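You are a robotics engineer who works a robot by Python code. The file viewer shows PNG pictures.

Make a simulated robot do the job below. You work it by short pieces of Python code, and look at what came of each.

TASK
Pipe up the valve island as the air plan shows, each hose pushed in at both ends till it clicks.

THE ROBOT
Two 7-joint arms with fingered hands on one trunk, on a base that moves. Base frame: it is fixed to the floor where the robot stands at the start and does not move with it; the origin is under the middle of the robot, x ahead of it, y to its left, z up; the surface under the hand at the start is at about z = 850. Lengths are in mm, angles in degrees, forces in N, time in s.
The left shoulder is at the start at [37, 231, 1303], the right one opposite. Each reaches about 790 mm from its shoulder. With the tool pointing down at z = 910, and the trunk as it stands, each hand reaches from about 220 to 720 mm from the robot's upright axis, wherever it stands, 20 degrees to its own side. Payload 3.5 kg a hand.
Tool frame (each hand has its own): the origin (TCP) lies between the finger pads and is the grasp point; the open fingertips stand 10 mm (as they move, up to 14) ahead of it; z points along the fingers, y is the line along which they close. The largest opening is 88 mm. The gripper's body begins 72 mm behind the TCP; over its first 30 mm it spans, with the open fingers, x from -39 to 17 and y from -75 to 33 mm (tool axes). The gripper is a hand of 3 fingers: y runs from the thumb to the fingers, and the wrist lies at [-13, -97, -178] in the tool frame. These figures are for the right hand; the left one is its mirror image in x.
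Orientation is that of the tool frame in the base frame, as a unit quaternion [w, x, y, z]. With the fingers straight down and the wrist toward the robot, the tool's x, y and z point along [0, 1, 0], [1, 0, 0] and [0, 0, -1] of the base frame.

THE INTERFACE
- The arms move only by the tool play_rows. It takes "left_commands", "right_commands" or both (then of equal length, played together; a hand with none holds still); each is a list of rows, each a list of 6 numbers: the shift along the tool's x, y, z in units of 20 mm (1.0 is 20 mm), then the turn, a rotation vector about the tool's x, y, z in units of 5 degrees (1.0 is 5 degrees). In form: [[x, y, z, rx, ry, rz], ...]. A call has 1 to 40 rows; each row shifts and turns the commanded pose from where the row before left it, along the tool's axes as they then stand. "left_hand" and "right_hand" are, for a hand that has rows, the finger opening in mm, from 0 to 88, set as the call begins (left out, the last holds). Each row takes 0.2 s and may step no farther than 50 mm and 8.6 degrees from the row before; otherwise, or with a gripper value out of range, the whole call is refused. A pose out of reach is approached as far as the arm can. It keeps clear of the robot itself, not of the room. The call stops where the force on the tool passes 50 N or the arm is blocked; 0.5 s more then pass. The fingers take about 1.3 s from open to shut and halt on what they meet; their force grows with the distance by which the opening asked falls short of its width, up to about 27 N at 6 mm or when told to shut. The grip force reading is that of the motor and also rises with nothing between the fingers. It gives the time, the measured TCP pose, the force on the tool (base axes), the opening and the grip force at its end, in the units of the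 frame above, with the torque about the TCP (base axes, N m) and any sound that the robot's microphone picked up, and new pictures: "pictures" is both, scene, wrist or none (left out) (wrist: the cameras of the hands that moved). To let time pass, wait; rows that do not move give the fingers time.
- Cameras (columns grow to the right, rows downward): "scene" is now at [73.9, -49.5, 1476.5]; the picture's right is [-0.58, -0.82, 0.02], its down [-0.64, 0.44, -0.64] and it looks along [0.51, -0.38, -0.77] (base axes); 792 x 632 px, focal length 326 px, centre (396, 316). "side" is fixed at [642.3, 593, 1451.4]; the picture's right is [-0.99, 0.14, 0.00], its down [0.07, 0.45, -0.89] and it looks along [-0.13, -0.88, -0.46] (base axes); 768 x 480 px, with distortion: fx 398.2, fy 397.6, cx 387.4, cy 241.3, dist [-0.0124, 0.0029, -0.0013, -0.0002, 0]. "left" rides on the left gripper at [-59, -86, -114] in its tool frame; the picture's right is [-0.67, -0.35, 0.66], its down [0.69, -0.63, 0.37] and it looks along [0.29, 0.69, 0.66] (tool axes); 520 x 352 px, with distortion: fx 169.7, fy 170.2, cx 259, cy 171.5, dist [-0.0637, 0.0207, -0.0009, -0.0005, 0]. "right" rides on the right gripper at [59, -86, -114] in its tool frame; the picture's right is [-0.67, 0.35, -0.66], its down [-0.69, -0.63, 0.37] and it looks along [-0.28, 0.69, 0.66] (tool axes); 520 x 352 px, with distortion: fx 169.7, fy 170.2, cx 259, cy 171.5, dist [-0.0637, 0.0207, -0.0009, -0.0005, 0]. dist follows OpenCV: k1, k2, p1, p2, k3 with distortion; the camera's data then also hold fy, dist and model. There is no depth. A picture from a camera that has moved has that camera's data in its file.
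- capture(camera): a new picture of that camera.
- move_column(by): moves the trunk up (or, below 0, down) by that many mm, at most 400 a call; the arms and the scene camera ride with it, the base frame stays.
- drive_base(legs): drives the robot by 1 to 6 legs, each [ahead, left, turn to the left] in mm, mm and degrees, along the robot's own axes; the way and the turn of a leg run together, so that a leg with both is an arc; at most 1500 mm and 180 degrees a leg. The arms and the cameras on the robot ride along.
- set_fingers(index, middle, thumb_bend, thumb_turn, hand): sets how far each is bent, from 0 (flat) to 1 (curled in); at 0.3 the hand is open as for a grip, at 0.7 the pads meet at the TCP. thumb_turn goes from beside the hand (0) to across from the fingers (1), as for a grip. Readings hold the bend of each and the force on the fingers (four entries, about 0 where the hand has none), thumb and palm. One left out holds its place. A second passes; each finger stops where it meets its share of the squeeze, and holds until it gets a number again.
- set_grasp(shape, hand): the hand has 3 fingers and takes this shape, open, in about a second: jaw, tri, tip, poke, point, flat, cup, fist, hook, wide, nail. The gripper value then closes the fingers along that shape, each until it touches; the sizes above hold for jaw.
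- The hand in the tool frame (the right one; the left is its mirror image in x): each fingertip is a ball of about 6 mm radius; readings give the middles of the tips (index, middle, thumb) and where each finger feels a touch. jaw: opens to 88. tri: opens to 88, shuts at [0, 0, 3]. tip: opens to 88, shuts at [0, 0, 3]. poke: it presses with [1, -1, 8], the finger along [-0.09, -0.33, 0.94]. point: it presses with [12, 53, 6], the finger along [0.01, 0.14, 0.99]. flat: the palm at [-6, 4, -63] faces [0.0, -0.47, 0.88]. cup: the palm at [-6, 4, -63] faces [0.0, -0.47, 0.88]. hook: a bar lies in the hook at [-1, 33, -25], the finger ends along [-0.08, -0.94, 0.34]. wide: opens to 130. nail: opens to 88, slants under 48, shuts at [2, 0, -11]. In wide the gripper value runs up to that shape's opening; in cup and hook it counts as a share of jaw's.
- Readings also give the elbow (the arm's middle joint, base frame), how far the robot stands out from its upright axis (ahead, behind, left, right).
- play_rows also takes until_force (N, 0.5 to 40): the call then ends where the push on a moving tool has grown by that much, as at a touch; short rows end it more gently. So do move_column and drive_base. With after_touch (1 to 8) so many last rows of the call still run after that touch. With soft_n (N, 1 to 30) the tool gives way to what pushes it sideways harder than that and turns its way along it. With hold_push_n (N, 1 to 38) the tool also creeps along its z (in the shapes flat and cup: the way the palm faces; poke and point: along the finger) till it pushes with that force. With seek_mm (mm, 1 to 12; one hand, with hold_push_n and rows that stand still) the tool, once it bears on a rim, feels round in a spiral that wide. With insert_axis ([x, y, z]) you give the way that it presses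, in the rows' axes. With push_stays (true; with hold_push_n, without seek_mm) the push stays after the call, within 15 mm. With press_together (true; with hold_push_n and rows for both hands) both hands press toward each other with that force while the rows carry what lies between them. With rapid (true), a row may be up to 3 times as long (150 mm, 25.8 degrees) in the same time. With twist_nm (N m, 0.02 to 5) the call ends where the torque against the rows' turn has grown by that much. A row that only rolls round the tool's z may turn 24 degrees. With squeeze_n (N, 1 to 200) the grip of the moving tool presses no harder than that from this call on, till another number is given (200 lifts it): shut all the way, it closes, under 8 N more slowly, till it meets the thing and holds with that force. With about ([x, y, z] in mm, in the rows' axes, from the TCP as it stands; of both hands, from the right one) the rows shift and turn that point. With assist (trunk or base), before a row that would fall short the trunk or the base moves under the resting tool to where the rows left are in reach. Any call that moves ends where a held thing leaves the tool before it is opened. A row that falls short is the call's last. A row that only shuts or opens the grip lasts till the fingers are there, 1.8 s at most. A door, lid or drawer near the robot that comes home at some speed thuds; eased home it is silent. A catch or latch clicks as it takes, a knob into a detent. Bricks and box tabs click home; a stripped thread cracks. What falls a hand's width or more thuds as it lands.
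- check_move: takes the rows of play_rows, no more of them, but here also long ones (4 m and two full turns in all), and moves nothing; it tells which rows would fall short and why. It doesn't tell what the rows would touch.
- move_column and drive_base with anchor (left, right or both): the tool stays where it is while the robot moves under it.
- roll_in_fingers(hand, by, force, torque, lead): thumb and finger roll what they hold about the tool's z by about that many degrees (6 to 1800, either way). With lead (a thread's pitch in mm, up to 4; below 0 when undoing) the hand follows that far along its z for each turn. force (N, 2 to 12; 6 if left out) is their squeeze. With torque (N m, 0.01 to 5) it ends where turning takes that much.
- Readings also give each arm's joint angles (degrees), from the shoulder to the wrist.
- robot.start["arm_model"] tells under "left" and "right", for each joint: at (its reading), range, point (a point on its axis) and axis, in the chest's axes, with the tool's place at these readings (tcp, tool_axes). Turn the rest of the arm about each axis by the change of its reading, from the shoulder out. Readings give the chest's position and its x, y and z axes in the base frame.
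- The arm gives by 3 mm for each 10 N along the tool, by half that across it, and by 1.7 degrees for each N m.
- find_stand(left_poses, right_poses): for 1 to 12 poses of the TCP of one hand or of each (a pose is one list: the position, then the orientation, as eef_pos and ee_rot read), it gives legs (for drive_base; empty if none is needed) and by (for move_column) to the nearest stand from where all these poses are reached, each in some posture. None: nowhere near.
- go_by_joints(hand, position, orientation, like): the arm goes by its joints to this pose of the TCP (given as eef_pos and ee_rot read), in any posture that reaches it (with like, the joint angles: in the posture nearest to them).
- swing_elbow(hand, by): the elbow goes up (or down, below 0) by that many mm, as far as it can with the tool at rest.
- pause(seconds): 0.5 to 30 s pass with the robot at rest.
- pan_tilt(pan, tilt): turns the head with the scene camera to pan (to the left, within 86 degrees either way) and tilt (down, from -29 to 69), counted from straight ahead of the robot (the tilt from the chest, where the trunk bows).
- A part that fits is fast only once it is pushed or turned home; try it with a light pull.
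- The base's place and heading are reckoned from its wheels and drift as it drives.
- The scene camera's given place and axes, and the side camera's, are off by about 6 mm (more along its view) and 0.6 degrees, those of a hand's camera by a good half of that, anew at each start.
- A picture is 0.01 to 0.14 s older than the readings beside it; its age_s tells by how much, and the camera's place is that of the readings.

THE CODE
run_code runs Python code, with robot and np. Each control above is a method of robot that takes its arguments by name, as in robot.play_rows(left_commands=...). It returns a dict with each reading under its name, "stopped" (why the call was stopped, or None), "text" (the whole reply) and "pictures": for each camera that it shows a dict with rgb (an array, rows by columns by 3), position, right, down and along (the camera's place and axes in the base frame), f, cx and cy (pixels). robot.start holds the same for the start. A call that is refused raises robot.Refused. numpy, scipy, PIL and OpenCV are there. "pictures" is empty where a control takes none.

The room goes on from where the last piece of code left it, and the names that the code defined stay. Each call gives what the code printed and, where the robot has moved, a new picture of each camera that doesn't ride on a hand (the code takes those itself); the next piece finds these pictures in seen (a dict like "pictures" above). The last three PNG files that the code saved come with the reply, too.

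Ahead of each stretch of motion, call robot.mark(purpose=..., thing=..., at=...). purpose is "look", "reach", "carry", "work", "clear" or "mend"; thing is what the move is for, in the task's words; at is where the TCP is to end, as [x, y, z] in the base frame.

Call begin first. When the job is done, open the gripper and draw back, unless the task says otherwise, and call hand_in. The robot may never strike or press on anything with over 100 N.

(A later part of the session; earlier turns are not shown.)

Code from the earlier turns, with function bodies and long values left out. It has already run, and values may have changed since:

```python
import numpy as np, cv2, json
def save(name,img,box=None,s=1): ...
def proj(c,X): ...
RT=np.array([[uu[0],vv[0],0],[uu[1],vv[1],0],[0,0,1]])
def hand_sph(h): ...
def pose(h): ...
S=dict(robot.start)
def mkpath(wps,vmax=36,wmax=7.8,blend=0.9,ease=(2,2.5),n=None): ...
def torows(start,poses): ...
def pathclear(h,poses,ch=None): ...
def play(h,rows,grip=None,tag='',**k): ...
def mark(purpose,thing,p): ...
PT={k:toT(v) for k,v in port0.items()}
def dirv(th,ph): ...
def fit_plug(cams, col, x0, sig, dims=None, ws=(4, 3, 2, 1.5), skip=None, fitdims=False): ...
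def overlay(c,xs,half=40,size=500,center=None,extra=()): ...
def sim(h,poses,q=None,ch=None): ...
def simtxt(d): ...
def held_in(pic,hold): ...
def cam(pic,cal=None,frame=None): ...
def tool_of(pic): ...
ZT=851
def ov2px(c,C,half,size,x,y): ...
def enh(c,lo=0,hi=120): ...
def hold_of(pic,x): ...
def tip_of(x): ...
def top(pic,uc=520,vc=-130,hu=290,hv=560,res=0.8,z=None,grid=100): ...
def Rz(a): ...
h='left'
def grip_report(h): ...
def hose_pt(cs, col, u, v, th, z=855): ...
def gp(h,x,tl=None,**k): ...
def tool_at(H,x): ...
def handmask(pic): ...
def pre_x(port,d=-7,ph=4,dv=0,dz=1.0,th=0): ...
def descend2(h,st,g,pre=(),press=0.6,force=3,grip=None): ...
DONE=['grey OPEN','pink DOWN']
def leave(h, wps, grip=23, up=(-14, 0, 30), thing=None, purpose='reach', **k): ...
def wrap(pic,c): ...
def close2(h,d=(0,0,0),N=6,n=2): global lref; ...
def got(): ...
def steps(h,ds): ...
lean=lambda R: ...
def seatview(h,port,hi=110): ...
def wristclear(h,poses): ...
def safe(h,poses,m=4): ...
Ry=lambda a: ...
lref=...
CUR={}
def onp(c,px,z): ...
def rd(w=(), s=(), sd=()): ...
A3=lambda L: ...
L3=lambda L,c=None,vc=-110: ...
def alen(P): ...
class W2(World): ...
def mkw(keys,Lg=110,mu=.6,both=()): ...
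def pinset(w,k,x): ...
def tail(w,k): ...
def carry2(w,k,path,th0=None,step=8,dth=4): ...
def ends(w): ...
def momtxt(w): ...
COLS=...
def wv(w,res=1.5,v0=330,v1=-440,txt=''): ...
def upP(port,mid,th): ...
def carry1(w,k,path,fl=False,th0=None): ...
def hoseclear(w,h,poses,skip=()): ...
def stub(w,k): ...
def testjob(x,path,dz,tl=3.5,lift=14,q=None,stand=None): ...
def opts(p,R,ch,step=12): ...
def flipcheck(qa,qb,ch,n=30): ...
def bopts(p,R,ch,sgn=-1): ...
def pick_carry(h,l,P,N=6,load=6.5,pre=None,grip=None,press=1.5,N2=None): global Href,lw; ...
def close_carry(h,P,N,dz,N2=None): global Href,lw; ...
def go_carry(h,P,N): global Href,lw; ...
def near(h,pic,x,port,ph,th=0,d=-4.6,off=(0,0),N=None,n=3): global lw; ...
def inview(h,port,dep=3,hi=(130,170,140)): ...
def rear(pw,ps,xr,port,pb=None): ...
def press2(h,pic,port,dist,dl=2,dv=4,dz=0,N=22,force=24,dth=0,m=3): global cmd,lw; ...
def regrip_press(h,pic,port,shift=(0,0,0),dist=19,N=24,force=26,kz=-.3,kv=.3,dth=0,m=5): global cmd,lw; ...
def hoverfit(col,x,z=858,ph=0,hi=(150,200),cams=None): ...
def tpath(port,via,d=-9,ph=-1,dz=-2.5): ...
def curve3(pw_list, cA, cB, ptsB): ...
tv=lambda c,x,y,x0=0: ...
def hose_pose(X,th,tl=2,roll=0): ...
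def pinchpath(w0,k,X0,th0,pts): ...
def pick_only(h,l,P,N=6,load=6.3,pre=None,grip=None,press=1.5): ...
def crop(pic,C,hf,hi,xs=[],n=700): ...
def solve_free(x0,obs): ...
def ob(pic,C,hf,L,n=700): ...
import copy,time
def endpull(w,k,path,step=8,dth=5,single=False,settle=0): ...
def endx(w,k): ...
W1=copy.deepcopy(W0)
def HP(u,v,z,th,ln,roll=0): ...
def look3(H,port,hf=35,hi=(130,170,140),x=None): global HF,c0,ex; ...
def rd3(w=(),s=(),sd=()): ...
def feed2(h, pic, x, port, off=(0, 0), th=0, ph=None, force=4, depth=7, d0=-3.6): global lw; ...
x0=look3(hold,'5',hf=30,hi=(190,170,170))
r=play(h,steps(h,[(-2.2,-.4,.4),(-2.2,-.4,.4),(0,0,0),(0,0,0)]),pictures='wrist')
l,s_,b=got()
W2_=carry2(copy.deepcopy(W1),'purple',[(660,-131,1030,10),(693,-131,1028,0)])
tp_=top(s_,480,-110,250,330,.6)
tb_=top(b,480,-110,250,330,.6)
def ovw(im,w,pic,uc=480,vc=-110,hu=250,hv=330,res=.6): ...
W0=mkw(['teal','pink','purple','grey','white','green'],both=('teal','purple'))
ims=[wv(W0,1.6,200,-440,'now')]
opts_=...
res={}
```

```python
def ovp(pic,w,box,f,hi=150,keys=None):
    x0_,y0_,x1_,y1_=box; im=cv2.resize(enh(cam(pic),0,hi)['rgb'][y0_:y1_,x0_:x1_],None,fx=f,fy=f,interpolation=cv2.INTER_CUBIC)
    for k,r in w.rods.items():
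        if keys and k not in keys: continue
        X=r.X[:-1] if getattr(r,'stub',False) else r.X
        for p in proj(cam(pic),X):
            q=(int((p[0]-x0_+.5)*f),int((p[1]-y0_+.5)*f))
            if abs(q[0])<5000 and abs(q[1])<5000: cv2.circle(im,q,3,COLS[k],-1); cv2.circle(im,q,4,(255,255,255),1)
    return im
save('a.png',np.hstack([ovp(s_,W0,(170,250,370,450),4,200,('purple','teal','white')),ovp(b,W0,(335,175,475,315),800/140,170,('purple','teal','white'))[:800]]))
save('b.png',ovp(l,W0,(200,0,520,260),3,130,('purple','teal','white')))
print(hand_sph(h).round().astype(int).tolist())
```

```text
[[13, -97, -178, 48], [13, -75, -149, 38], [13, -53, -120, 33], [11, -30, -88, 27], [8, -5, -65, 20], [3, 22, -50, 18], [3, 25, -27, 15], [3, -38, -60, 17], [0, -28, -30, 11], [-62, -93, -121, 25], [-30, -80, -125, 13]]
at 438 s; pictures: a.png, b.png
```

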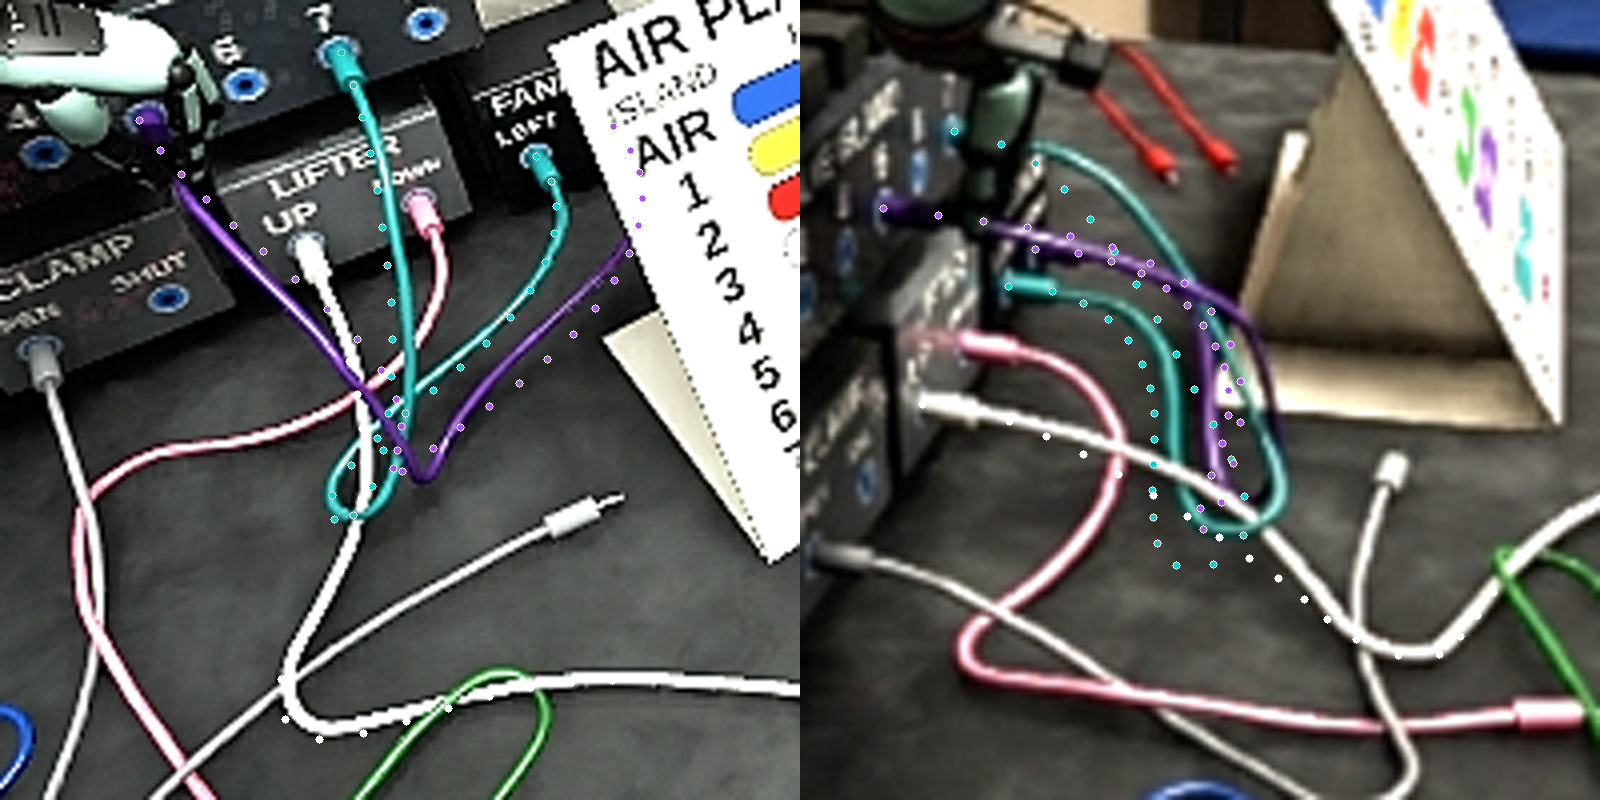

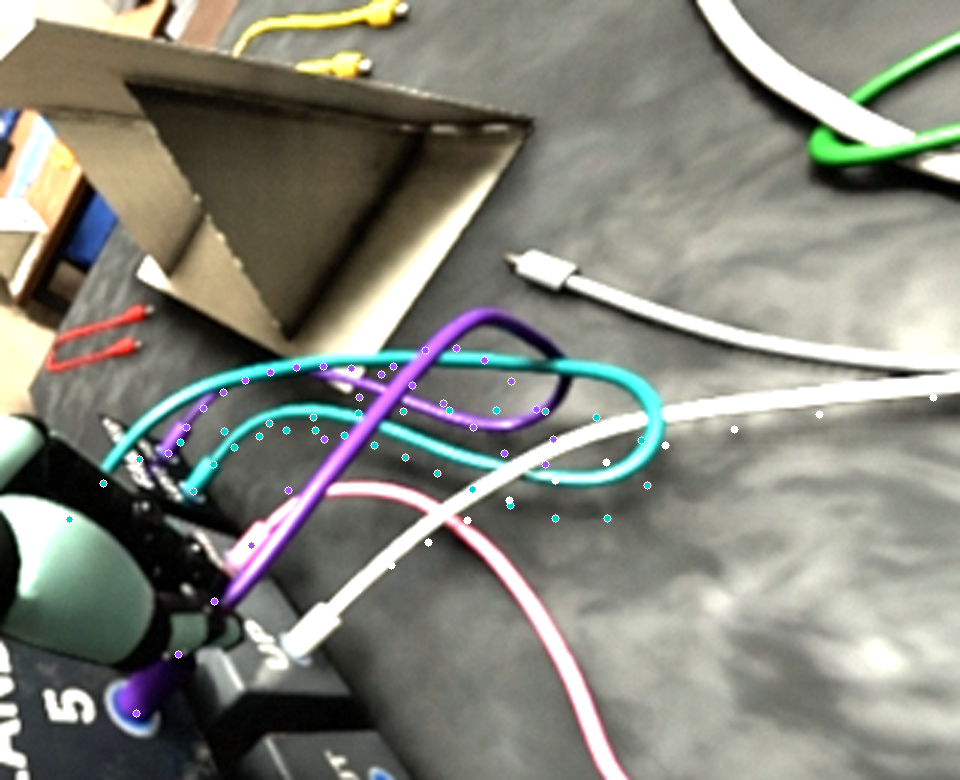

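```python
def unc(pts,box,f): return [((p[0])/f+box[0]-.5,(p[1])/f+box[1]-.5) for p in pts]
sb=(170,250,370,450); bb=(335,175,475,315); wb=(200,0,520,260); fb=800/140
pu_side=unc([(x-800,y) for x,y in [(985,222),(1060,240),(1140,265),(1210,295),(1255,330),(1272,400),(1275,460),(1255,500),(1225,500)]],bb,fb)
pu_w=unc([(250,580),(310,505),(370,425),(420,358),(460,322),(490,316),(540,342),(565,375),(545,412),(500,427)],wb,3)
PU=curve3(pu_w,cam(l),cam(b),pu_side); print(PU.round(1))
te_side=unc([(x-800,y) for x,y in [(1035,147),(1090,170),(1150,225),(1200,300),(1240,380),(1270,450),(1280,500),(1255,525),(1215,528),(1185,500)]],bb,fb)
te_w=unc([(150,420),(220,382),(300,364),(400,358),(500,362),(590,368),(640,385),(657,425),(635,465),(590,480)],wb,3)
TE=curve3(te_w,cam(l),cam(b),te_side); print(TE.round(1))
xg=np.array(fit_plug([cam(s_),cam(l)],'grey',[478,-240,858,-92,0],(5,5,.05,8,.1))[:5]); print(xg.round(1))
def ptclear(pts,poses,h='left'):
    Hs=hand_sph(h); X=np.vstack([pts[:,:3],(pts[1:,:3]+pts[:-1,:3])/2]); D=np.array([np.linalg.norm((p+Hs[:,:3]@R.T)[:,None]-X[None],axis=2)-Hs[:,3:4]-3 for p,R in poses]); i=np.unravel_index(D.argmin(),D.shape); return int(D.min()),int(i[1])
def hp_pose(x,tl=1.5,roll=-1.5,dth=0,back=31,zc=857.3):
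    X=np.array(x[:3])-dirv(x[3],0)*back; X[2]=zc; R=gp(h,np.array([0,0,858,x[3]+dth,0]),tl,roll=roll)[1]; return X-R@[0,-2.5,3.6],R
for dth in (-10,0,10,20):
    for tl in (-6,0,6):
        g=hp_pose(xg,tl,dth=dth); print(dth,tl,ptclear(PU,[g]),ptclear(TE,[g]),ptclear(PU,[(g[0]+[0,0,28],g[1])]),pathclear(h,[g])[0])
```

```text
[[ 644.9 -130.7 1025.5    0.1]
 [ 618.4 -137.5 1018.     0. ]
 [ 590.7 -148.9 1006.     0. ]
 [ 565.  -162.5  991.     0.1]
 [ 535.3 -205.2  932.5    0. ]
 [ 532.3 -184.6  946.5    0. ]
 [ 525.8 -177.3  918.5    0. ]
 [ 525.2 -175.7  887.     0. ]
 [ 538.4 -182.4  863.5    0. ]
 [ 573.9 -106.3 1024.5    0.1]]
[[ 646.5 -238.  1018.     0.1]
 [ 615.5 -234.1 1000.5    0. ]
 [ 589.3 -222.   979.     0. ]
 [ 566.1 -182.   976.     0. ]
 [ 538.3 -188.7  913.5    0. ]
 [ 520.7 -165.1  895.5    0. ]
 [ 564.6  -77.3 1058.     0.1]
 [ 525.4 -135.2  880.     0.1]
 [ 542.  -130.4  878.     0. ]
 [ 555.9 -138.1  879.     0. ]]
[ 475.4 -240.1  858.   -92.4    0. ]
-10 -6 (-3, 9) (-12, 9) (2, 9) (21, 'plan', 0)
-10 0 (-6, 9) (-7, 9) (-11, 9) (23, 'table', 6)
-10 6 (-1, 9) (-11, 10) (-21, 9) (23, 'table', 6)
0 -6 (-18, 9) (-7, 9) (-9, 9) (22, 'table', 6)
0 0 (-9, 9) (-5, 10) (-16, 9) (23, 'table', 6)
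0 6 (-1, 10) (0, 10) (-10, 9) (23, 'table', 6)
10 -6 (-12, 9) (-1, 0) (-6, 9) (22, 'table', 6)
10 0 (0, 10) (-4, 9) (0, 9) (23, 'table', 6)
10 6 (-3, 2) (-10, 9) (3, 7) (23, 'table', 6)
20 -6 (1, 3) (-9, 9) (3, 7) (22, 'table', 6)
20 0 (-2, 2) (-22, 9) (3, 7) (23, 'table', 6)
20 6 (-9, 1) (-22, 9) (3, 7) (23, 'table', 6)
at 438 s; pictures: none, as the robot has not moved
```

```python
PU=np.array([(645,-131,1025),(618,-137,1018),(591,-149,1006),(565,-162,991),(543,-176,968),(532,-184,946),(526,-177,918),(525,-176,887),(538,-182,863)],float)
TE=np.array([(646,-238,1018),(615,-234,1000),(589,-222,979),(562,-205,945),(538,-189,913),(521,-165,895),(518,-148,885),(525,-135,880),(542,-130,878),(556,-138,879)],float)
for dth in (-10,0,10,18):
    for tl in (-6,0,6):
        g=hp_pose(xg,tl,dth=dth); hv=(g[0]+[0,0,26],g[1]); print(dth,tl,ptclear(PU,[g]),ptclear(TE,[g]),'hover',ptclear(PU,[hv]),ptclear(TE,[hv]),pathclear(h,[g])[0])
```

```text
-10 -6 (-3, 9) (11, 9) hover (1, 9) (24, 9) (21, 'plan', 0)
-10 0 (-6, 9) (6, 0) hover (-12, 9) (26, 0) (23, 'table', 6)
-10 6 (-1, 9) (3, 0) hover (-21, 9) (23, 7) (23, 'table', 6)
0 -6 (-18, 9) (3, 0) hover (-11, 9) (22, 0) (22, 'table', 6)
0 0 (-10, 9) (2, 0) hover (-18, 9) (23, 0) (23, 'table', 6)
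0 6 (-10, 10) (6, 0) hover (-10, 9) (21, 7) (23, 'table', 6)
10 -6 (-13, 9) (-1, 0) hover (-7, 9) (19, 0) (22, 'table', 6)
10 0 (-11, 10) (5, 1) hover (0, 9) (21, 7) (23, 'table', 6)
10 6 (-4, 2) (8, 7) hover (5, 7) (20, 7) (23, 'table', 6)
18 -6 (-7, 10) (0, 1) hover (4, 9) (20, 7) (22, 'table', 6)
18 0 (-2, 10) (8, 7) hover (6, 7) (20, 7) (23, 'table', 6)
18 6 (-9, 2) (8, 7) hover (3, 7) (22, 7) (23, 'table', 6)
at 438 s; pictures: none, as the robot has not moved
```

```python
g=hp_pose(xg,3,dth=10); hv=(g[0]+[0,0,24],g[1])
wps=[HP(590,-120,1070,-18,8),HP(470,-150,1020,-60,5),HP(432,-205,930,-80,3),hv]
rows,poses,ok=leave(h,wps,up=(-10,0,24),vmax=34,wmax=9)
print(ok,ptclear(PU[2:],poses[2:]),ptclear(TE,poses),[ptclear(PU,[p])[0] for p in poses],pathclear(h,poses),wristclear(h,poses))
xx=np.array(xg); Hg=dict(C=g[1].T@(xx[:3]-g[0]),a=g[1].T@dirv(xx[3],0),R=Rz(-xx[3])@g[1]); print(Hg['C'].round(1),Hg['a'].round(2))
path=[(474,-240,876,-92,0),(458,-232,930,-85,8),(480,-190,1020,-50,18),(590,-181,1056,-15,14),(645,-181,1034,-2,13),pre_x('6',d=-12,th=0,ph=12,dz=-1)]
ps=mkpath([g]+[tool_at(Hg,w) for w in path],vmax=30,wmax=10,ease=(3,2.5),blend=.8); print(len(ps),simtxt(sim(h,poses+[g]+ps)),[ptclear(PU,[p])[0] for p in ps],ptclear(TE,ps),pathclear(h,ps),wristclear(h,ps))
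```

```text
15 rows;  | err 0.000 arm 91(row 0) hand 33 self 192 limit 17 q4min 77 q6min 47 dq 9 end [35, 57, -53, 78, 135, -94, -86] (34, 'island', 4)
True (3, 9) (20, 7) [29, 36, 50, 63, 70, 75, 77, 78, 75, 66, 59, 47, 23, 8, 3] ((34, 'island', 4), (47, 'table', 6)) 84.00243483360248
[30.5  2.9  4.6] [1.  0.2 0.1]
15 err 0.000 arm 91(row 0) hand 22 self 192 limit 17 q4min 72 q6min 23 dq 19 end [22, 86, -40, 101, 86, -33, -7] [-4, 5, 15, 34, 52, 66, 80, 82, 75, 69, 60, 45, 28, 20, 18] (11, 7) ((28, 'table', 6), (56, 'island', 6)) 85.15601720723623
at 438 s; pictures: none, as the robot has not moved
```

```python
THING='grey hose end for port 6'; mark('reach',THING,g[0])
r=play(h,[[0]*6]+rows,grip=20,rapid=True,pictures='wrist'); lw=wrap(r['pictures'][h],h); print(r.get('heard'))
```

```text
left T [ 469.8 -211.8  885.2] q [ 34.  56. -53.  77. 134. -94. -86.] elbow [ 459.   38. 1175.] F [-0.9 -0.   0.5] w 21.0 gf 0.0 t 443.8
   {"left joints allow a turn about the tool's z of": [150.0, -80.0]}
None
at 444 s; pictures: scene, side
```

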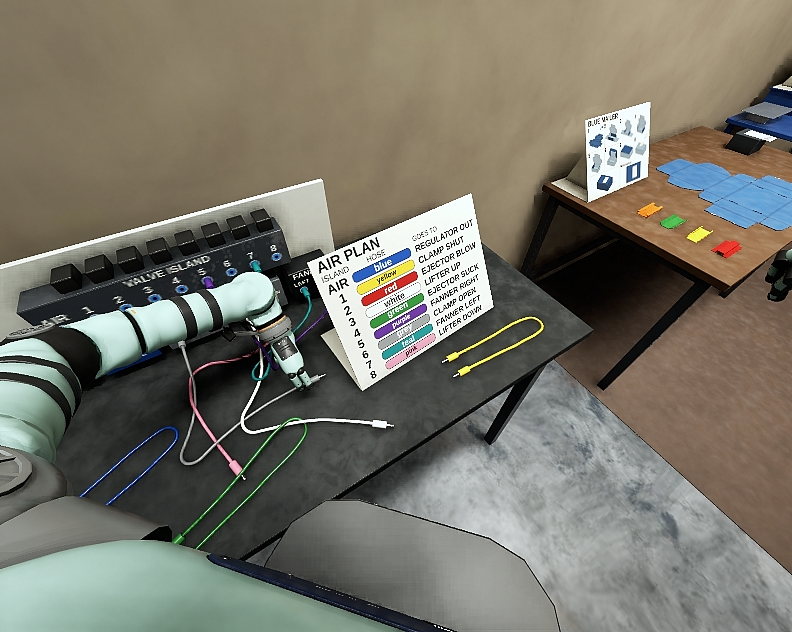

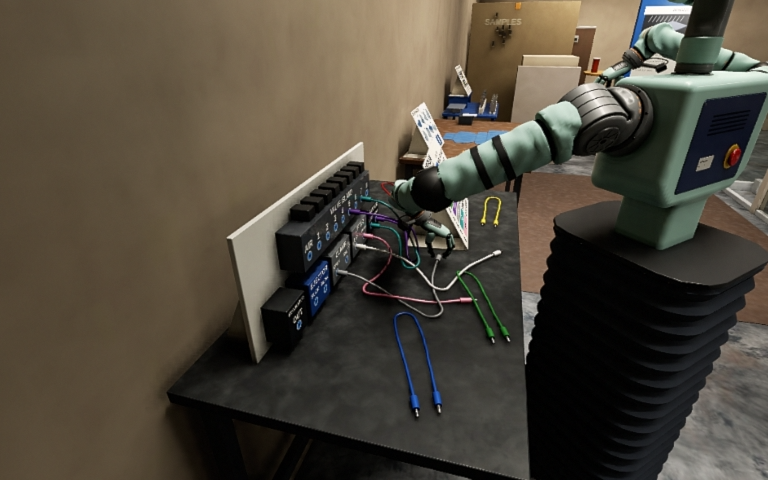

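```python
def hoverfit2(col,x,tl=3,dth=0,hi=(150,200),cams=None,back=31,z=858):
    xf=np.array(fit_plug([cam(l)],col,[x[0],x[1],z,x[3],0],(4,4,.05,6,.1),skip=handmask(l))[:5]); print('wrist fit',xf.round(1))
    tp=np.array(S[h+'_fingertips']); g=hp_pose(xf,tl,dth=dth,back=back); land=[(g[0]+g[1]@t,6) for t in tp]; C=xf[:3]-dirv(xf[3],0)*12
    save('a.png',np.hstack([overlay(enh(cam(l),0,hi[0]),[xf],55,700,center=C,extra=land),overlay(enh(cam(cams or s_),0,hi[1]),[xf],55,700,center=C,extra=land)])); return xf
l,s_,b=got(); xf=hoverfit2('grey',xg,3,10,hi=(200,230))
```

```text
wrist fit [ 474.6 -240.6  858.   -98.1   -0. ]
at 444 s; pictures: a.png
```

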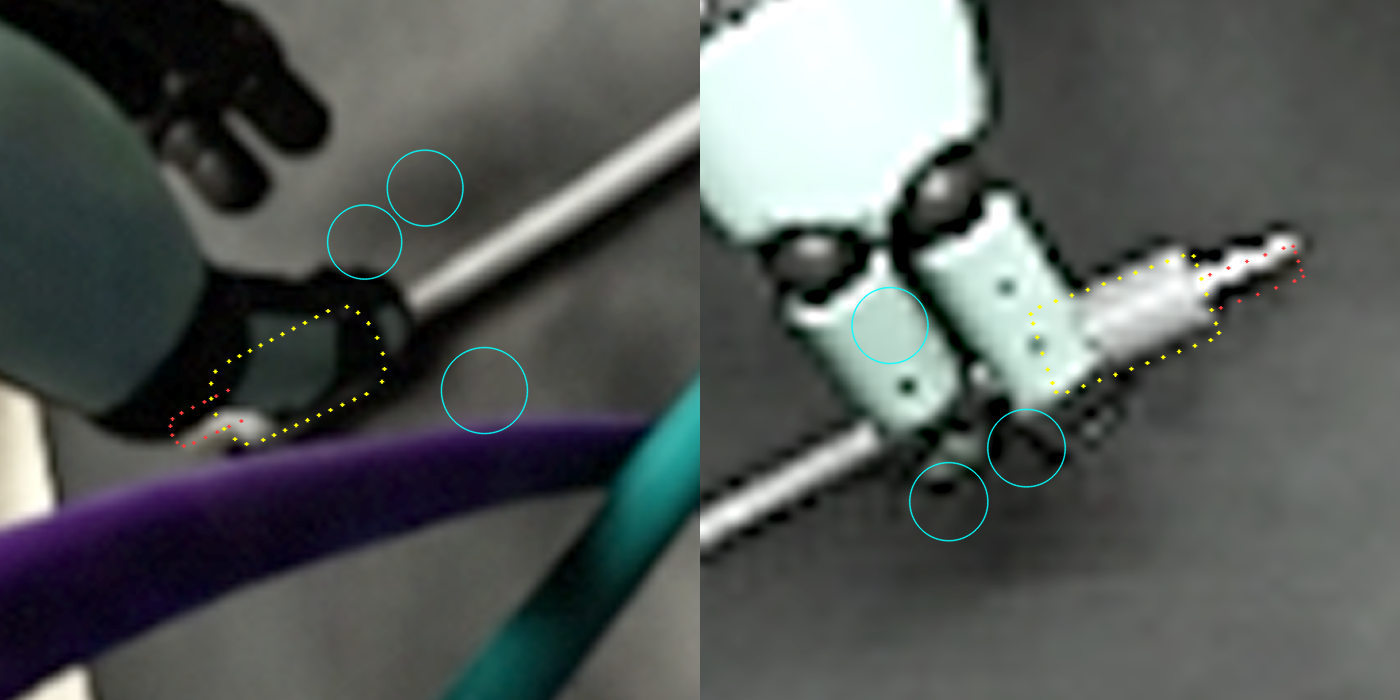

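```python
xs=np.array(fit_plug([cam(s_)],'grey',list(xg),(3,3,.05,4,.1),skip=None)[:5]); print(xs.round(1))
C=xf[:3]-dirv(xf[3],0)*12
hp=curve3([ov2px(cam(l),C,55,700,*p) for p in [(425,292),(470,264),(540,220),(620,170),(695,122)]],cam(l),cam(s_),[ov2px(cam(s_),C,55,700,*p) for p in [(400,338),(280,385),(170,437),(90,480),(0,530),(-200,640)]]); print(hp.round(1))
print([np.round(onp(cam(s_),ov2px(cam(s_),C,55,700,*p),858),1) for p in [(595,247),(505,283),(400,330)]])
print(hose_pt([cam(l),cam(s_),cam(b)],'grey',476,-190,-92),hose_pt([cam(l),cam(s_),cam(b)],'grey',475,-170,-90))
```

```text
[ 476.3 -240.   858.   -93.1   -0. ]
[[ 476.  -211.7  859.     0. ]
 [ 476.2 -203.1  858.5    0.1]
 [ 476.5 -190.3  858.     0.1]
 [ 476.5 -176.9  856.5    0. ]
 [ 476.5 -164.7  855.5    0. ]]
[array([ 473.2, -269. ,  858. ]), array([ 474.6, -254.2,  858. ]), array([ 475.5, -236.8,  858. ])]
[ 476.  -190.   857.4] [ 475.9 -170.   856.2]
at 444 s; pictures: none, as the robot has not moved
```

```python
def pinch_only(h,l,g,N=8,load=5,pre=None,grip=None,press=1.0):
    global lw
    st=tool_of(l); mark('reach',THING,g[0]); pre=pre or [g[0]+[0,0,min(9,st[0][2]-g[0][2])]]
    descend2(h,st,g,pre=pre,press=press,grip=grip); grip_report(h); p=pose(h)[0]; Fz=S[h+'_ft_force'][2]; print('  off',(p-g[0]).round(1))
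    if p[2]>g[0][2]+2.5: print('stopped high'); return False
    R=pose(h)[1]; d=(g[0]-p)*[1,1,0]; d=d*(np.linalg.norm(d)>1.2)*.6
    close2(h,d+[0,0,-float(np.clip((load-Fz)/3,-.6,2.0))],N,n=3); lw=lref; tp=np.array(S[h+'_fingertips']); gap=.57*tp[0,1]+.43*tp[1,1]-tp[2,1]
    p,R=pose(h); print('  gap',round(gap,1),'tip heights',[(round(float((p+R@t)[2]-ZT),1)) for t in tp],'Fz',S[h+'_mean force'][2]); return 12.3<gap<17.5
xp=np.array([475.3,-240.5,858,-92.7,0]); g=hp_pose(xp,3,dth=10); print(g[0].round(1),gp(h,xp,3,roll=-1.5)[0].round(1))
print(pinch_only(h,l,g))
```

```text
[ 474.4 -209.7  861. ] [ 474.8 -235.3  861.1]
left T [ 473.6 -211.6  862.4] q [ 33.  53. -53.  72. 132. -94. -90.] elbow [ 451.   30. 1162.] F [0.9 0.7 3.5] w 18.4 gf 0.2 t 447.2
   {'left_touch': [None, None, [-2.7, -20.2, 10.5]], "left joints allow a turn about the tool's z of": [150.0, -80.0], 'a touch in row 11; it went on from row 13': ''}
  F [0.1, 0.0, 3.1] tips [[-4.9, 16.2, 3.4], [8.7, 14.8, 3.3], [-0.2, -17.1, 3.1]] touch-tip [None, None, [-2.5, -3.1, 7.4]]
  off [-0.7 -2.   1.4]
left T [ 473.4 -209.8  861.6] q [ 33.  53. -53.  72. 132. -94. -90.] elbow [ 453.   28. 1162.] F [-2.8  0.3  8.1] w 0.0 gf 4.7 t 448.5
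   {'left_mean force': [1.11, 0.28, 7.33], 'left_touch': [None, None, [-2.1, -15.3, 10.5]], 'right_mean force': [-0.13, -0.3, -0.14], "left joints allow a turn about the tool's z of": [150.0, -80.0]}
  F [0.0, 0.1, 5.6] tips [[-5.2, 4.1, 3.2], [9.8, 3.1, 5.2], [0.2, -10.9, 4.2]] touch-tip [None, None, [-2.3, -4.4, 6.3]]
  gap 14.6 tip heights [7.2, 6.0, 6.2] Fz 7.33
True
at 448 s; pictures: scene, side
```

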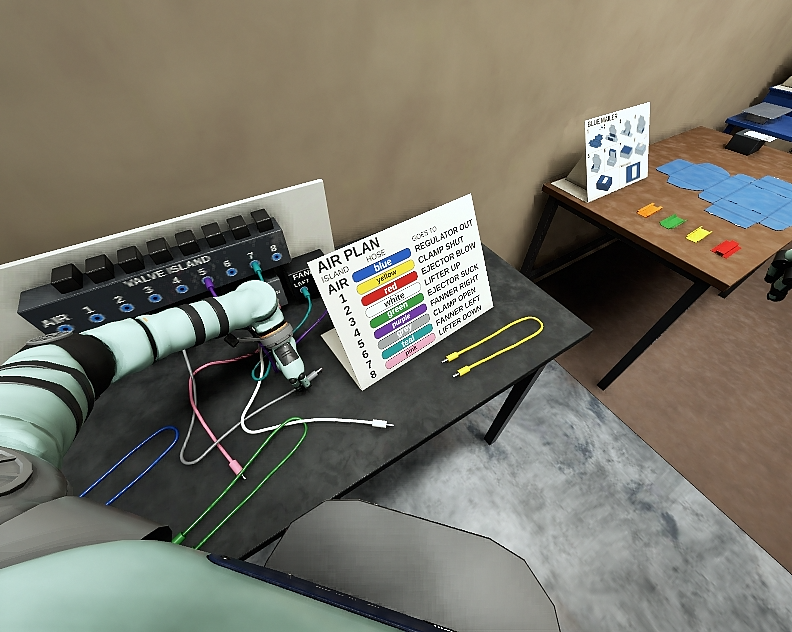

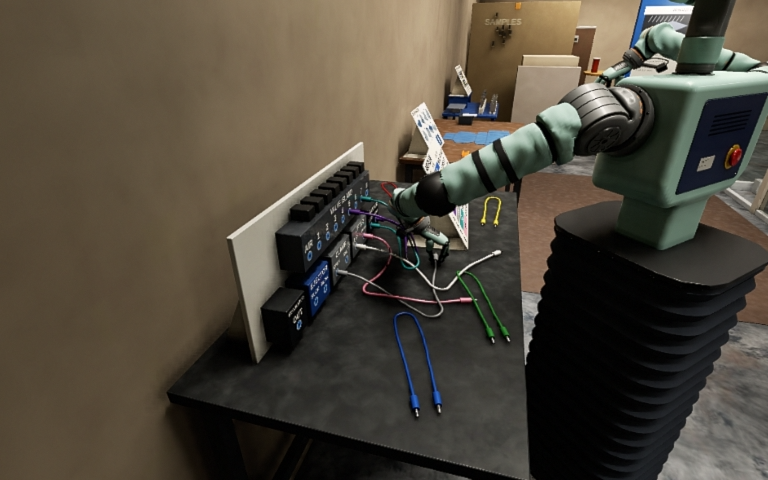

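```python
l,s_,b=got(); c0=xp[:3]+[0,5,0]; ex=[]; HF=(40,40,48)
save('a.png',np.hstack([crop(p_,c0,f_,h_,[xp],600) for p_,f_,h_ in zip((l,s_,b),HF,(200,230,200))])); print(hold_of(l,xp))
```

```text
{'C': array([30.6,  2.5,  5.1]), 'a': array([1. , 0.2, 0.1])}
at 448 s; pictures: a.png
```

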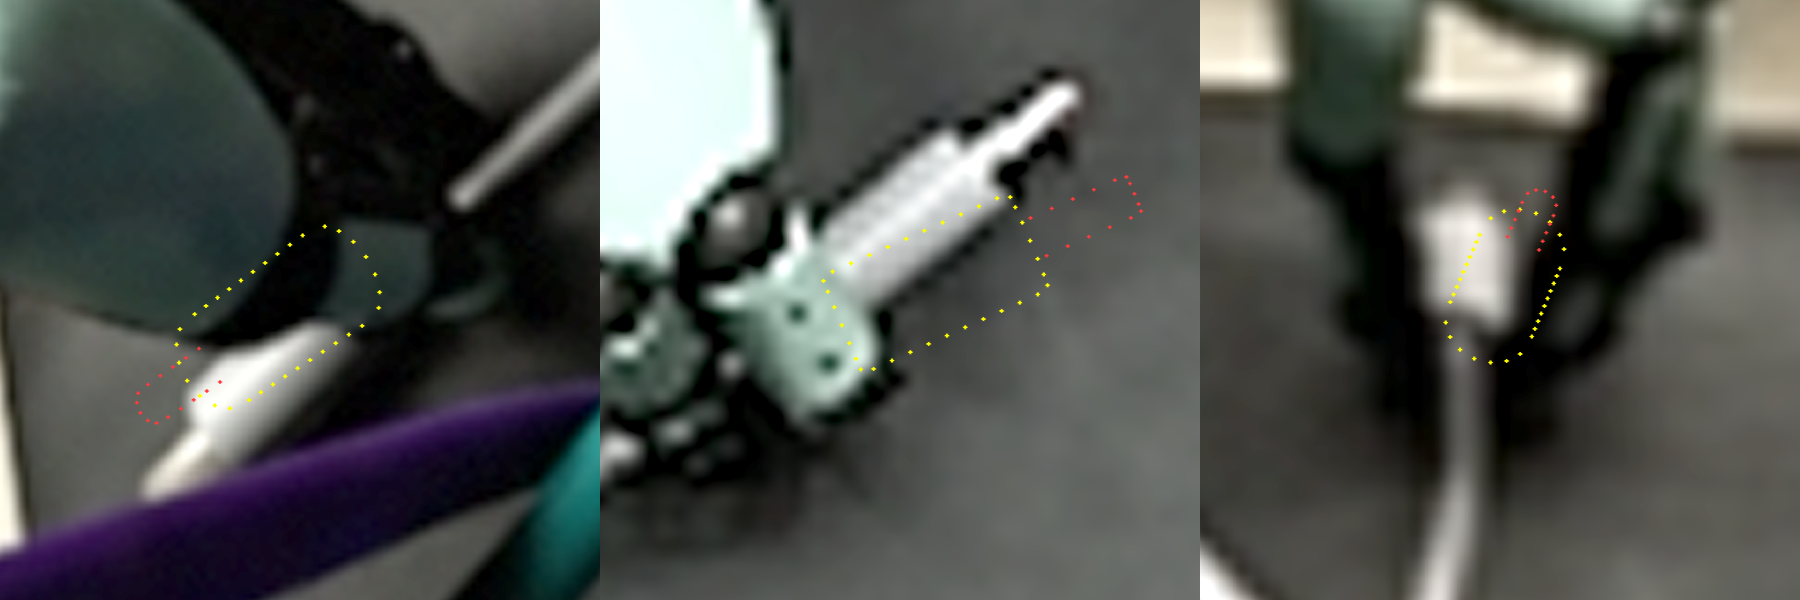

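```python
obs=rd3(w=[('ln',160,488,.6),('pt',205,438,13,.9),('ln',290,370,.8)],s=[('pt',1074,88,28,.7),('pt',975,165,13,.8),('ln',860,265,.7)],sd=[('ln',1463,215,.7),('pt',1468,325,-13,1.5)])
xc=solve_free(np.array([481,-240,858,-80,0.]),obs); H=hold_of(l,xc); st=tool_of(l); H['R']=Ry(-xc[4])@Rz(-xc[3])@st[1]; print(H['C'].round(1),H['a'].round(2))
def gapnow(h):
    tp=np.array(S[h+'_fingertips']); return .57*tp[0,1]+.43*tp[1,1]-tp[2,1]
def carry_plan(h,st,H,path,lift=(0,0,16),vmax=30,wmax=10):
    a=(st[0]+np.array(lift,float),st[1]); ps=mkpath([a]+[tool_at(H,w) for w in path],vmax=vmax,wmax=wmax,ease=(2,2.5),blend=.8)
    print(len(ps),simtxt(sim(h,[a]+ps)),'lean',round(lean(ps[-1][1]),1)); return dict(st=st,a=a,ps=ps,ok=safe(h,ps))
def carry_go(h,P,N=9,thing=None):
    global lw
    st,a,ps=P['st'],P['a'],P['ps']; mark('carry',thing or THING,ps[-1][0]); d=a[0]-st[0]
    r=play(h,torows(st,[(st[0]+d*.3,st[1]),a]),grip=0,squeeze_n=N,pictures='wrist'); lw=wrap(r['pictures'][h],h); gp_=gapnow(h); print('  gap',round(gp_,1),'gf',S[h+'_grip_force'])
    if gp_<12.2: print('LOST'); return False
    r=play(h,torows(a,ps),rapid=True,pictures='wrist'); lw=wrap(r['pictures'][h],h); grip_report(h); print('  gap',round(gapnow(h),1),r.get('heard')); return True
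path=[(462,-232,925,-76,8),(484,-190,1020,-48,18),(590,-181,1056,-15,14),(645,-181,1034,-2,13),pre_x('6',d=-12,th=0,ph=11,dz=-1)]
P=carry_plan(h,st,H,path,lift=(-2,0,16)); print([ptclear(PU,[p])[0] for p in P['ps']])
```

```text
x [ 483.6 -240.3  859.9  -77.8    8.1] sd [0.4 0.5 0.6 1.4 2. ] res [-1.1  1.  -0.7 -1.1 -0.4  0.4  1.6 -0.1 -0.6  3.  -1.1 -0.7]
[31.6 -5.7  3. ] [ 1.  -0.1 -0.1]
14 err 0.000 arm 83(row 14) hand 39 self 205 limit 29 q4min 74 q6min 49 dq 9 end [29, 81, -41, 86, 126, -52, -42] lean 5.8
  clear (43, 'island', 3) wrist 77.4 
[7, 18, 35, 49, 62, 76, 76, 72, 67, 59, 45, 31, 23, 22]
at 448 s; pictures: none, as the robot has not moved
```

```python
st,a,ps=P['st'],P['a'],P['ps']; mark('carry',THING,ps[-1][0]); d=a[0]-st[0]
r=play(h,torows(st,[(st[0]+d*.3,st[1]),a]),grip=0,squeeze_n=8,pictures='wrist'); lw=wrap(r['pictures'][h],h); grip_report(h); print(gapnow(h))
```

```text
left T [ 471.5 -207.8  874.8] q [ 33.  55. -52.  75. 134. -94. -88.] elbow [ 453.   39. 1168.] F [ 0.3 -0.3 -0.8] w 0.0 gf 7.9 t 449.5
   {"left joints allow a turn about the tool's z of": [150.0, -80.0]}
  F [0.1, 0.0, 0.1] tips [[-5.9, 3.8, 3.6], [9.5, 4.0, 5.3], [0.1, -10.1, 4.1]] touch-tip [None, None, None]
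13.986
at 449 s; pictures: scene, side
```

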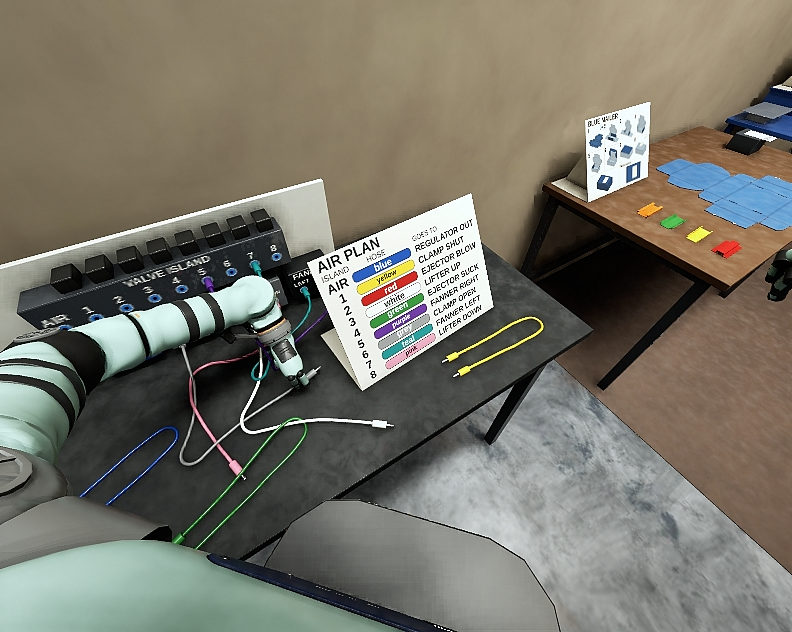

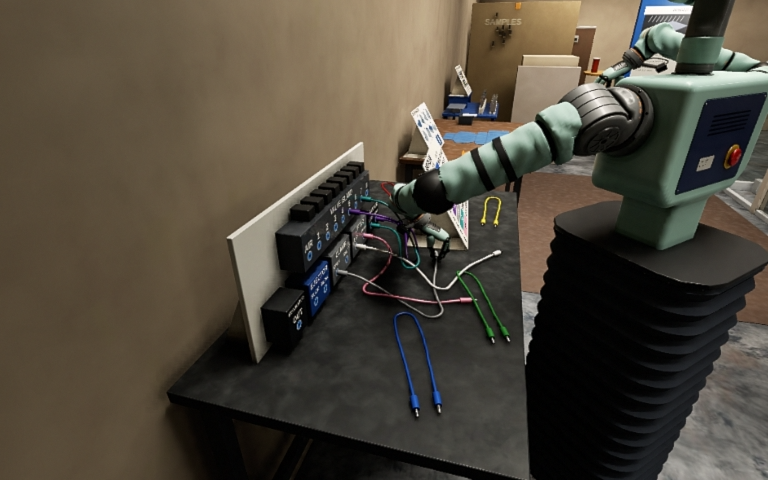

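```python
l,s_,b=got(); x0=look3(H,'6',hf=40,hi=(200,230,200)); c0=x0[:3]; save('a.png',np.hstack([crop(p_,c0,f_,h_,[x0],600) for p_,f_,h_ in zip((l,s_,b),HF,(200,230,200))]))
```

```text
nominal [ 482.7 -239.   873.4  -77.7    8.1] tip [-219.3  -85.1 -150.7]
Traceback (most recent call last):
  File "code400", line 1, in <module>
    l,s_,b=got(); x0=look3(H,'6',hf=40,hi=(200,230,200)); c0=x0[:3]; save('a.png',np.hstack([crop(p_,c0,f_,h_,[x0],600) for p_,f_,h_ in zip((l,s_,b),HF,(200,230,200))]))
                     ~~~~~^^^^^^^^^^^^^^^^^^^^^^^^^^^^^^
  File "code376", line 5, in look3
    save('a.png',np.hstack([crop(p_,c0,f_,h_,[x],600) for p_,f_,h_ in zip((l,s_,b),HF,hi)])); return x0
                            ~~~~^^^^^^^^^^^^^^^^^^^^^
  File "code358", line 2, in crop
    def crop(pic,C,hf,hi,xs=[],n=700): return overlay(enh(cam(pic),0,hi),xs,hf,n,center=np.array(C,float),extra=ex)
                                              ~~~~~~~^^^^^^^^^^^^^^^^^^^^^^^^^^^^^^^^^^^^^^^^^^^^^^^^^^^^^^^^^^^^^^
cv2.error: OpenCV(4.12.0) /io/opencv/modules/imgproc/src/drawing.cpp:1912: error: (-215:Assertion failed) radius >= 0 && thickness <= MAX_THICKNESS && 0 <= shift && shift <= XY_SHIFT in function 'circle'
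at 449 s; pictures: none, as the robot has not moved
```

```python
def look3(H,port=None,hf=35,hi=(130,170,140),x=None,fw=14):
    global c0,ex,HF
    x0=held_in(l,H); c0=x0[:3]+dirv(x0[3],x0[4])*fw; ex=[(PT[port],3.5)] if port else []; HF=(hf,hf,hf+8); x=x0 if x is None else x
    print('nominal',x0.round(1),'tip',(tip_of(x0)-PT[port]).round(1) if port else '')
    save('a.png',np.hstack([crop(p_,c0,f_,h_,[x],600) for p_,f_,h_ in zip((l,s_,b),HF,hi)])); return x0
x0=look3(H,None,40,(200,230,200),fw=-5)
```

```text
nominal [ 482.7 -239.   873.4  -77.7    8.1] tip
at 449 s; pictures: a.png
```

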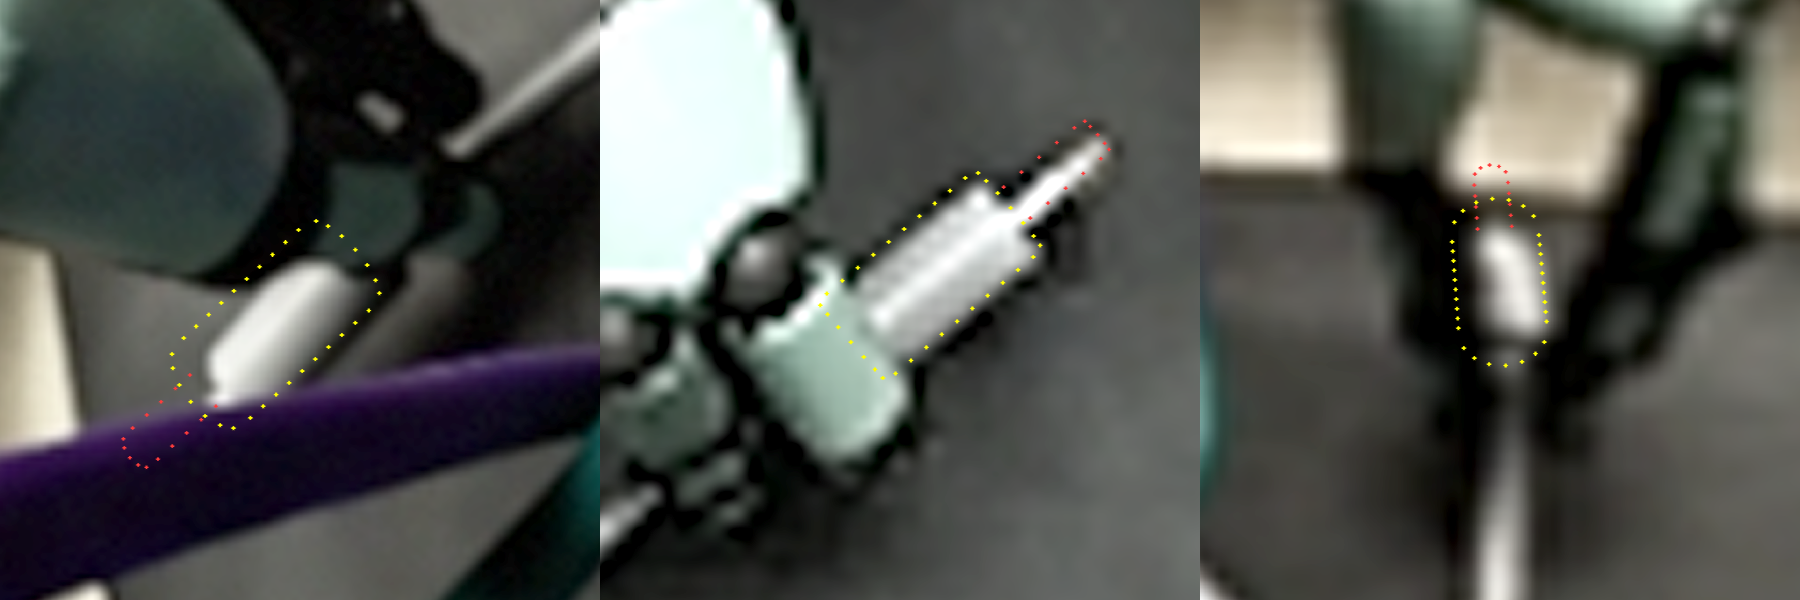

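```python
obs=rd3(w=[('pt',222,395,13,1),('ln',300,320,.8)],s=[('pt',1107,143,28,.7),('pt',1010,220,13,.8),('ln',890,318,.7)],sd=[('ln',1497,235,1),('ln',1513,330,1)])
xc=solve_free(x0,obs); H=hold_of(l,xc); st=tool_of(l); H['R']=Ry(-xc[4])@Rz(-xc[3])@st[1]; print(H['C'].round(1),H['a'].round(2))
path=[(462,-232,925,-76,10),(484,-190,1020,-48,20),(590,-181,1056,-15,16),(645,-181,1034,-2,14),pre_x('6',d=-12,th=0,ph=12,dz=-1)]
ps=mkpath([st]+[tool_at(H,w) for w in path],vmax=30,wmax=10,ease=(2.5,2.5),blend=.8); print(len(ps),simtxt(sim(h,ps)),lean(ps[-1][1]))
if safe(h,ps):
    mark('carry',THING,ps[-1][0]); r=play(h,torows(st,ps),rapid=True,pictures='wrist'); lw=wrap(r['pictures'][h],h); grip_report(h); print(gapnow(h),r.get('heard'))
```

```text
x [ 482.7 -239.7  871.1  -76.4    5. ] sd [0.4 0.5 0.7 1.8 3.3] res [ 0.2 -0.7 -1.1 -0.6  0.3  1.1 -0.5 -0.5  0.9  1.5]
[32.2 -5.7  5.4] [ 1.  -0.1 -0. ]
14 err 0.000 arm 91(row 13) hand 41 self 200 limit 29 q4min 76 q6min 44 dq 10 end [26, 82, -39, 90, 120, -48, -42] 9.939498691391465
  clear (42, 'table', 6) wrist 83.3 
left T [ 635.7 -184.1 1020.4] q [ 26.  82. -38.  90. 121. -49. -42.] elbow [ 458.  136. 1275.] F [-0.4  0.4 -0.5] w 0.0 gf 8.0 t 452.8
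   {"left joints allow a turn about the tool's z of": [210.0, -20.0]}
  F [0.1, 0.0, 0.0] tips [[-5.9, 3.8, 3.6], [10.6, 3.4, 5.2], [1.8, -10.0, 4.4]] touch-tip [None, None, None]
13.628 None
at 453 s; pictures: scene, side
```

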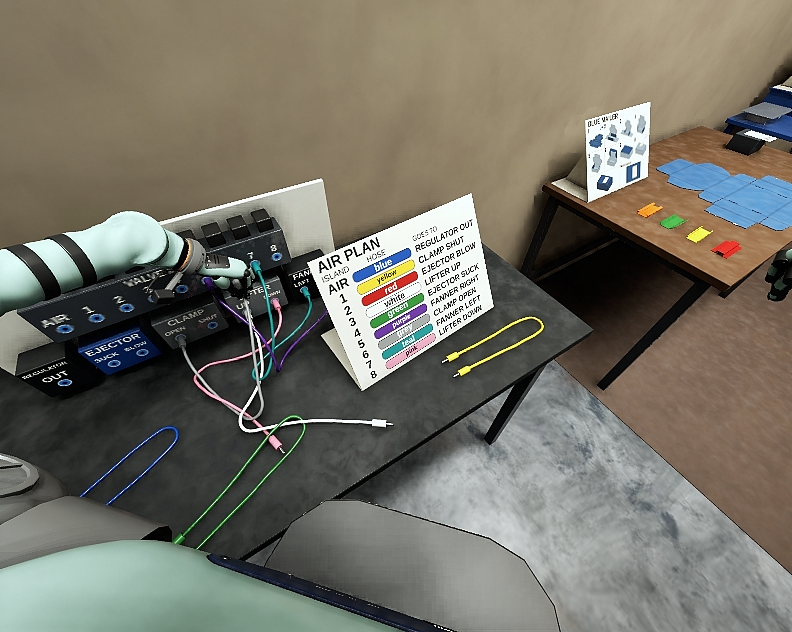

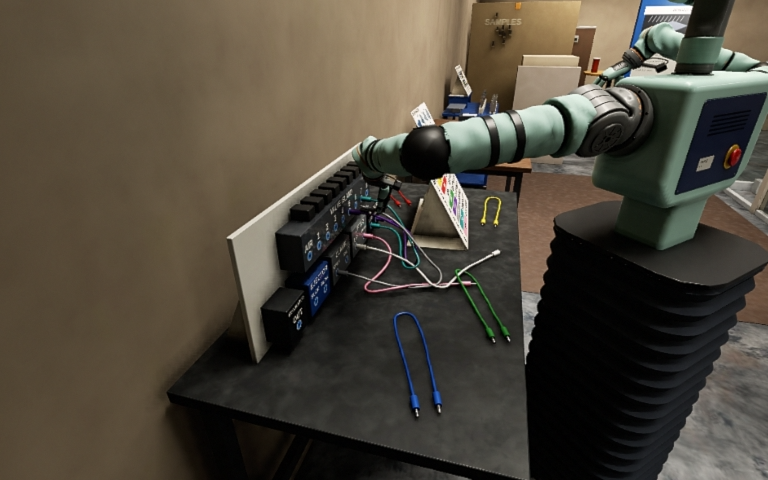

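```python
l,s_,b=got(); port='6'; x0=look3(H,port,hi=(170,200,170))
```

```text
nominal [ 669.2 -183.1 1021.1   -0.1   11.9] tip [-11.4  -2.2  -1.2]
at 453 s; pictures: a.png
```

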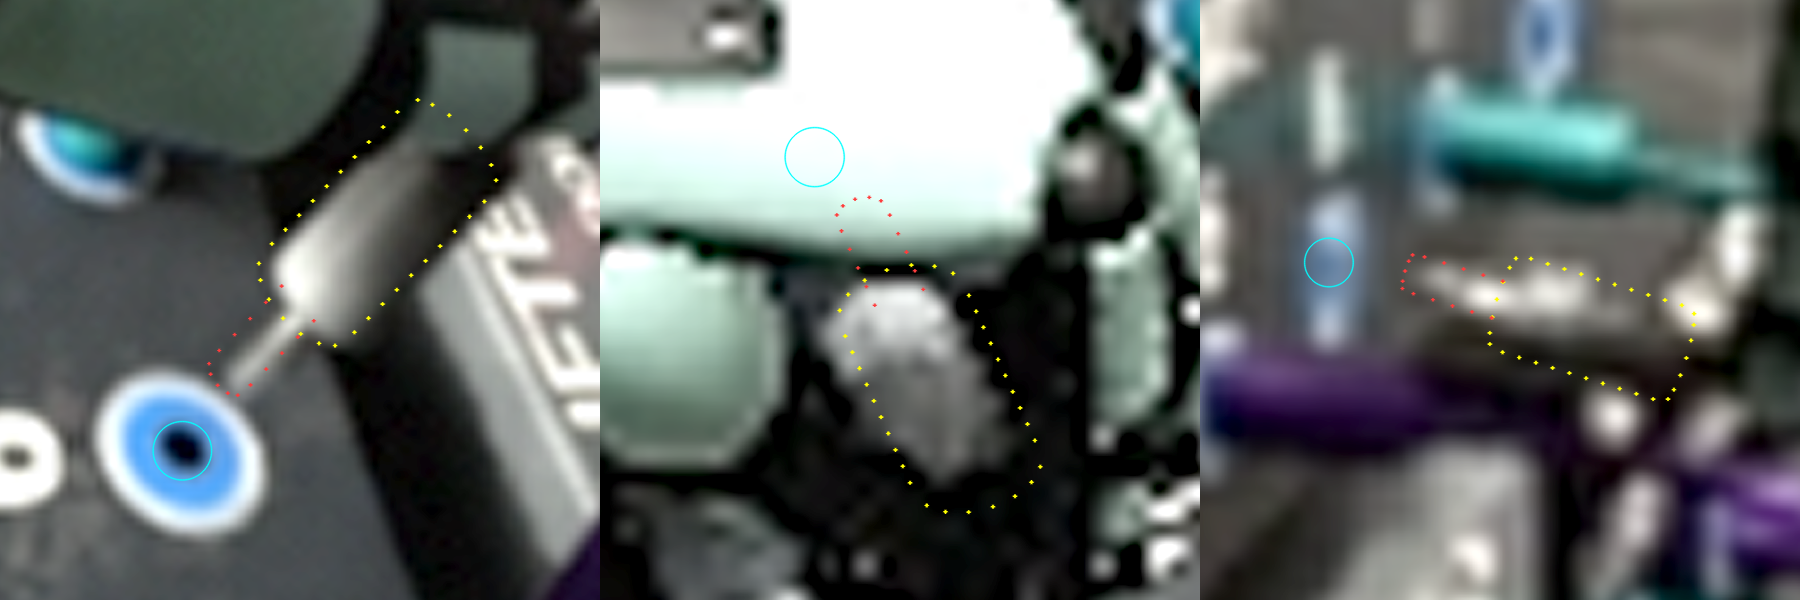

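```python
obs=rd3(w=[('pt',230,386,28,.6),('pt',298,318,13,.7),('ln',390,225,.7)],s=[('pt',882,300,13,1.2),('ln',900,345,.7),('ln',950,450,.8)],sd=[('pt',1420,272,28,1.2),('ln',1485,294,.7),('ln',1600,322,1.)])
x=solve_free(x0,obs); print((tip_of(x)-PT[port]).round(1),hold_of(l,x)['C'].round(1),hold_of(l,x)['a'].round(2))
mark('work','grey hose into port 6',PT[port]+[-45,0,0]); hold=near(h,l,x,port,7,th=0,d=-4.2,off=(0,0))
```

```text
x [ 669.  -181.  1022.7   -0.6   10. ] sd [0.7 0.4 0.7 1.7 2.3] res [-0.7  0.5  0.8 -1.7 -1.1 -0.   0.6  0.2  0.8 -1.9  0.   0.2  0.7]
[-11.3  -0.3  -0.5] [32.1 -7.7  3.7] [ 1.  -0.1 -0. ]
  clear (38, 'island', 3) wrist 77.3 
left T [ 641.6 -184.6 1026.6] q [ 27.  80. -38.  86. 125. -54. -43.] elbow [ 458.  130. 1271.] F [-0.9  0.5  0.1] w 0.0 gf 8.2 t 453.9
   {"left joints allow a turn about the tool's z of": [210.0, -20.0]}
  F [0.1, 0.0, 0.0] tips [[-5.9, 3.8, 3.6], [10.6, 3.4, 5.2], [1.8, -10.0, 4.4]] touch-tip [None, None, None]
at 454 s; pictures: scene, side
```

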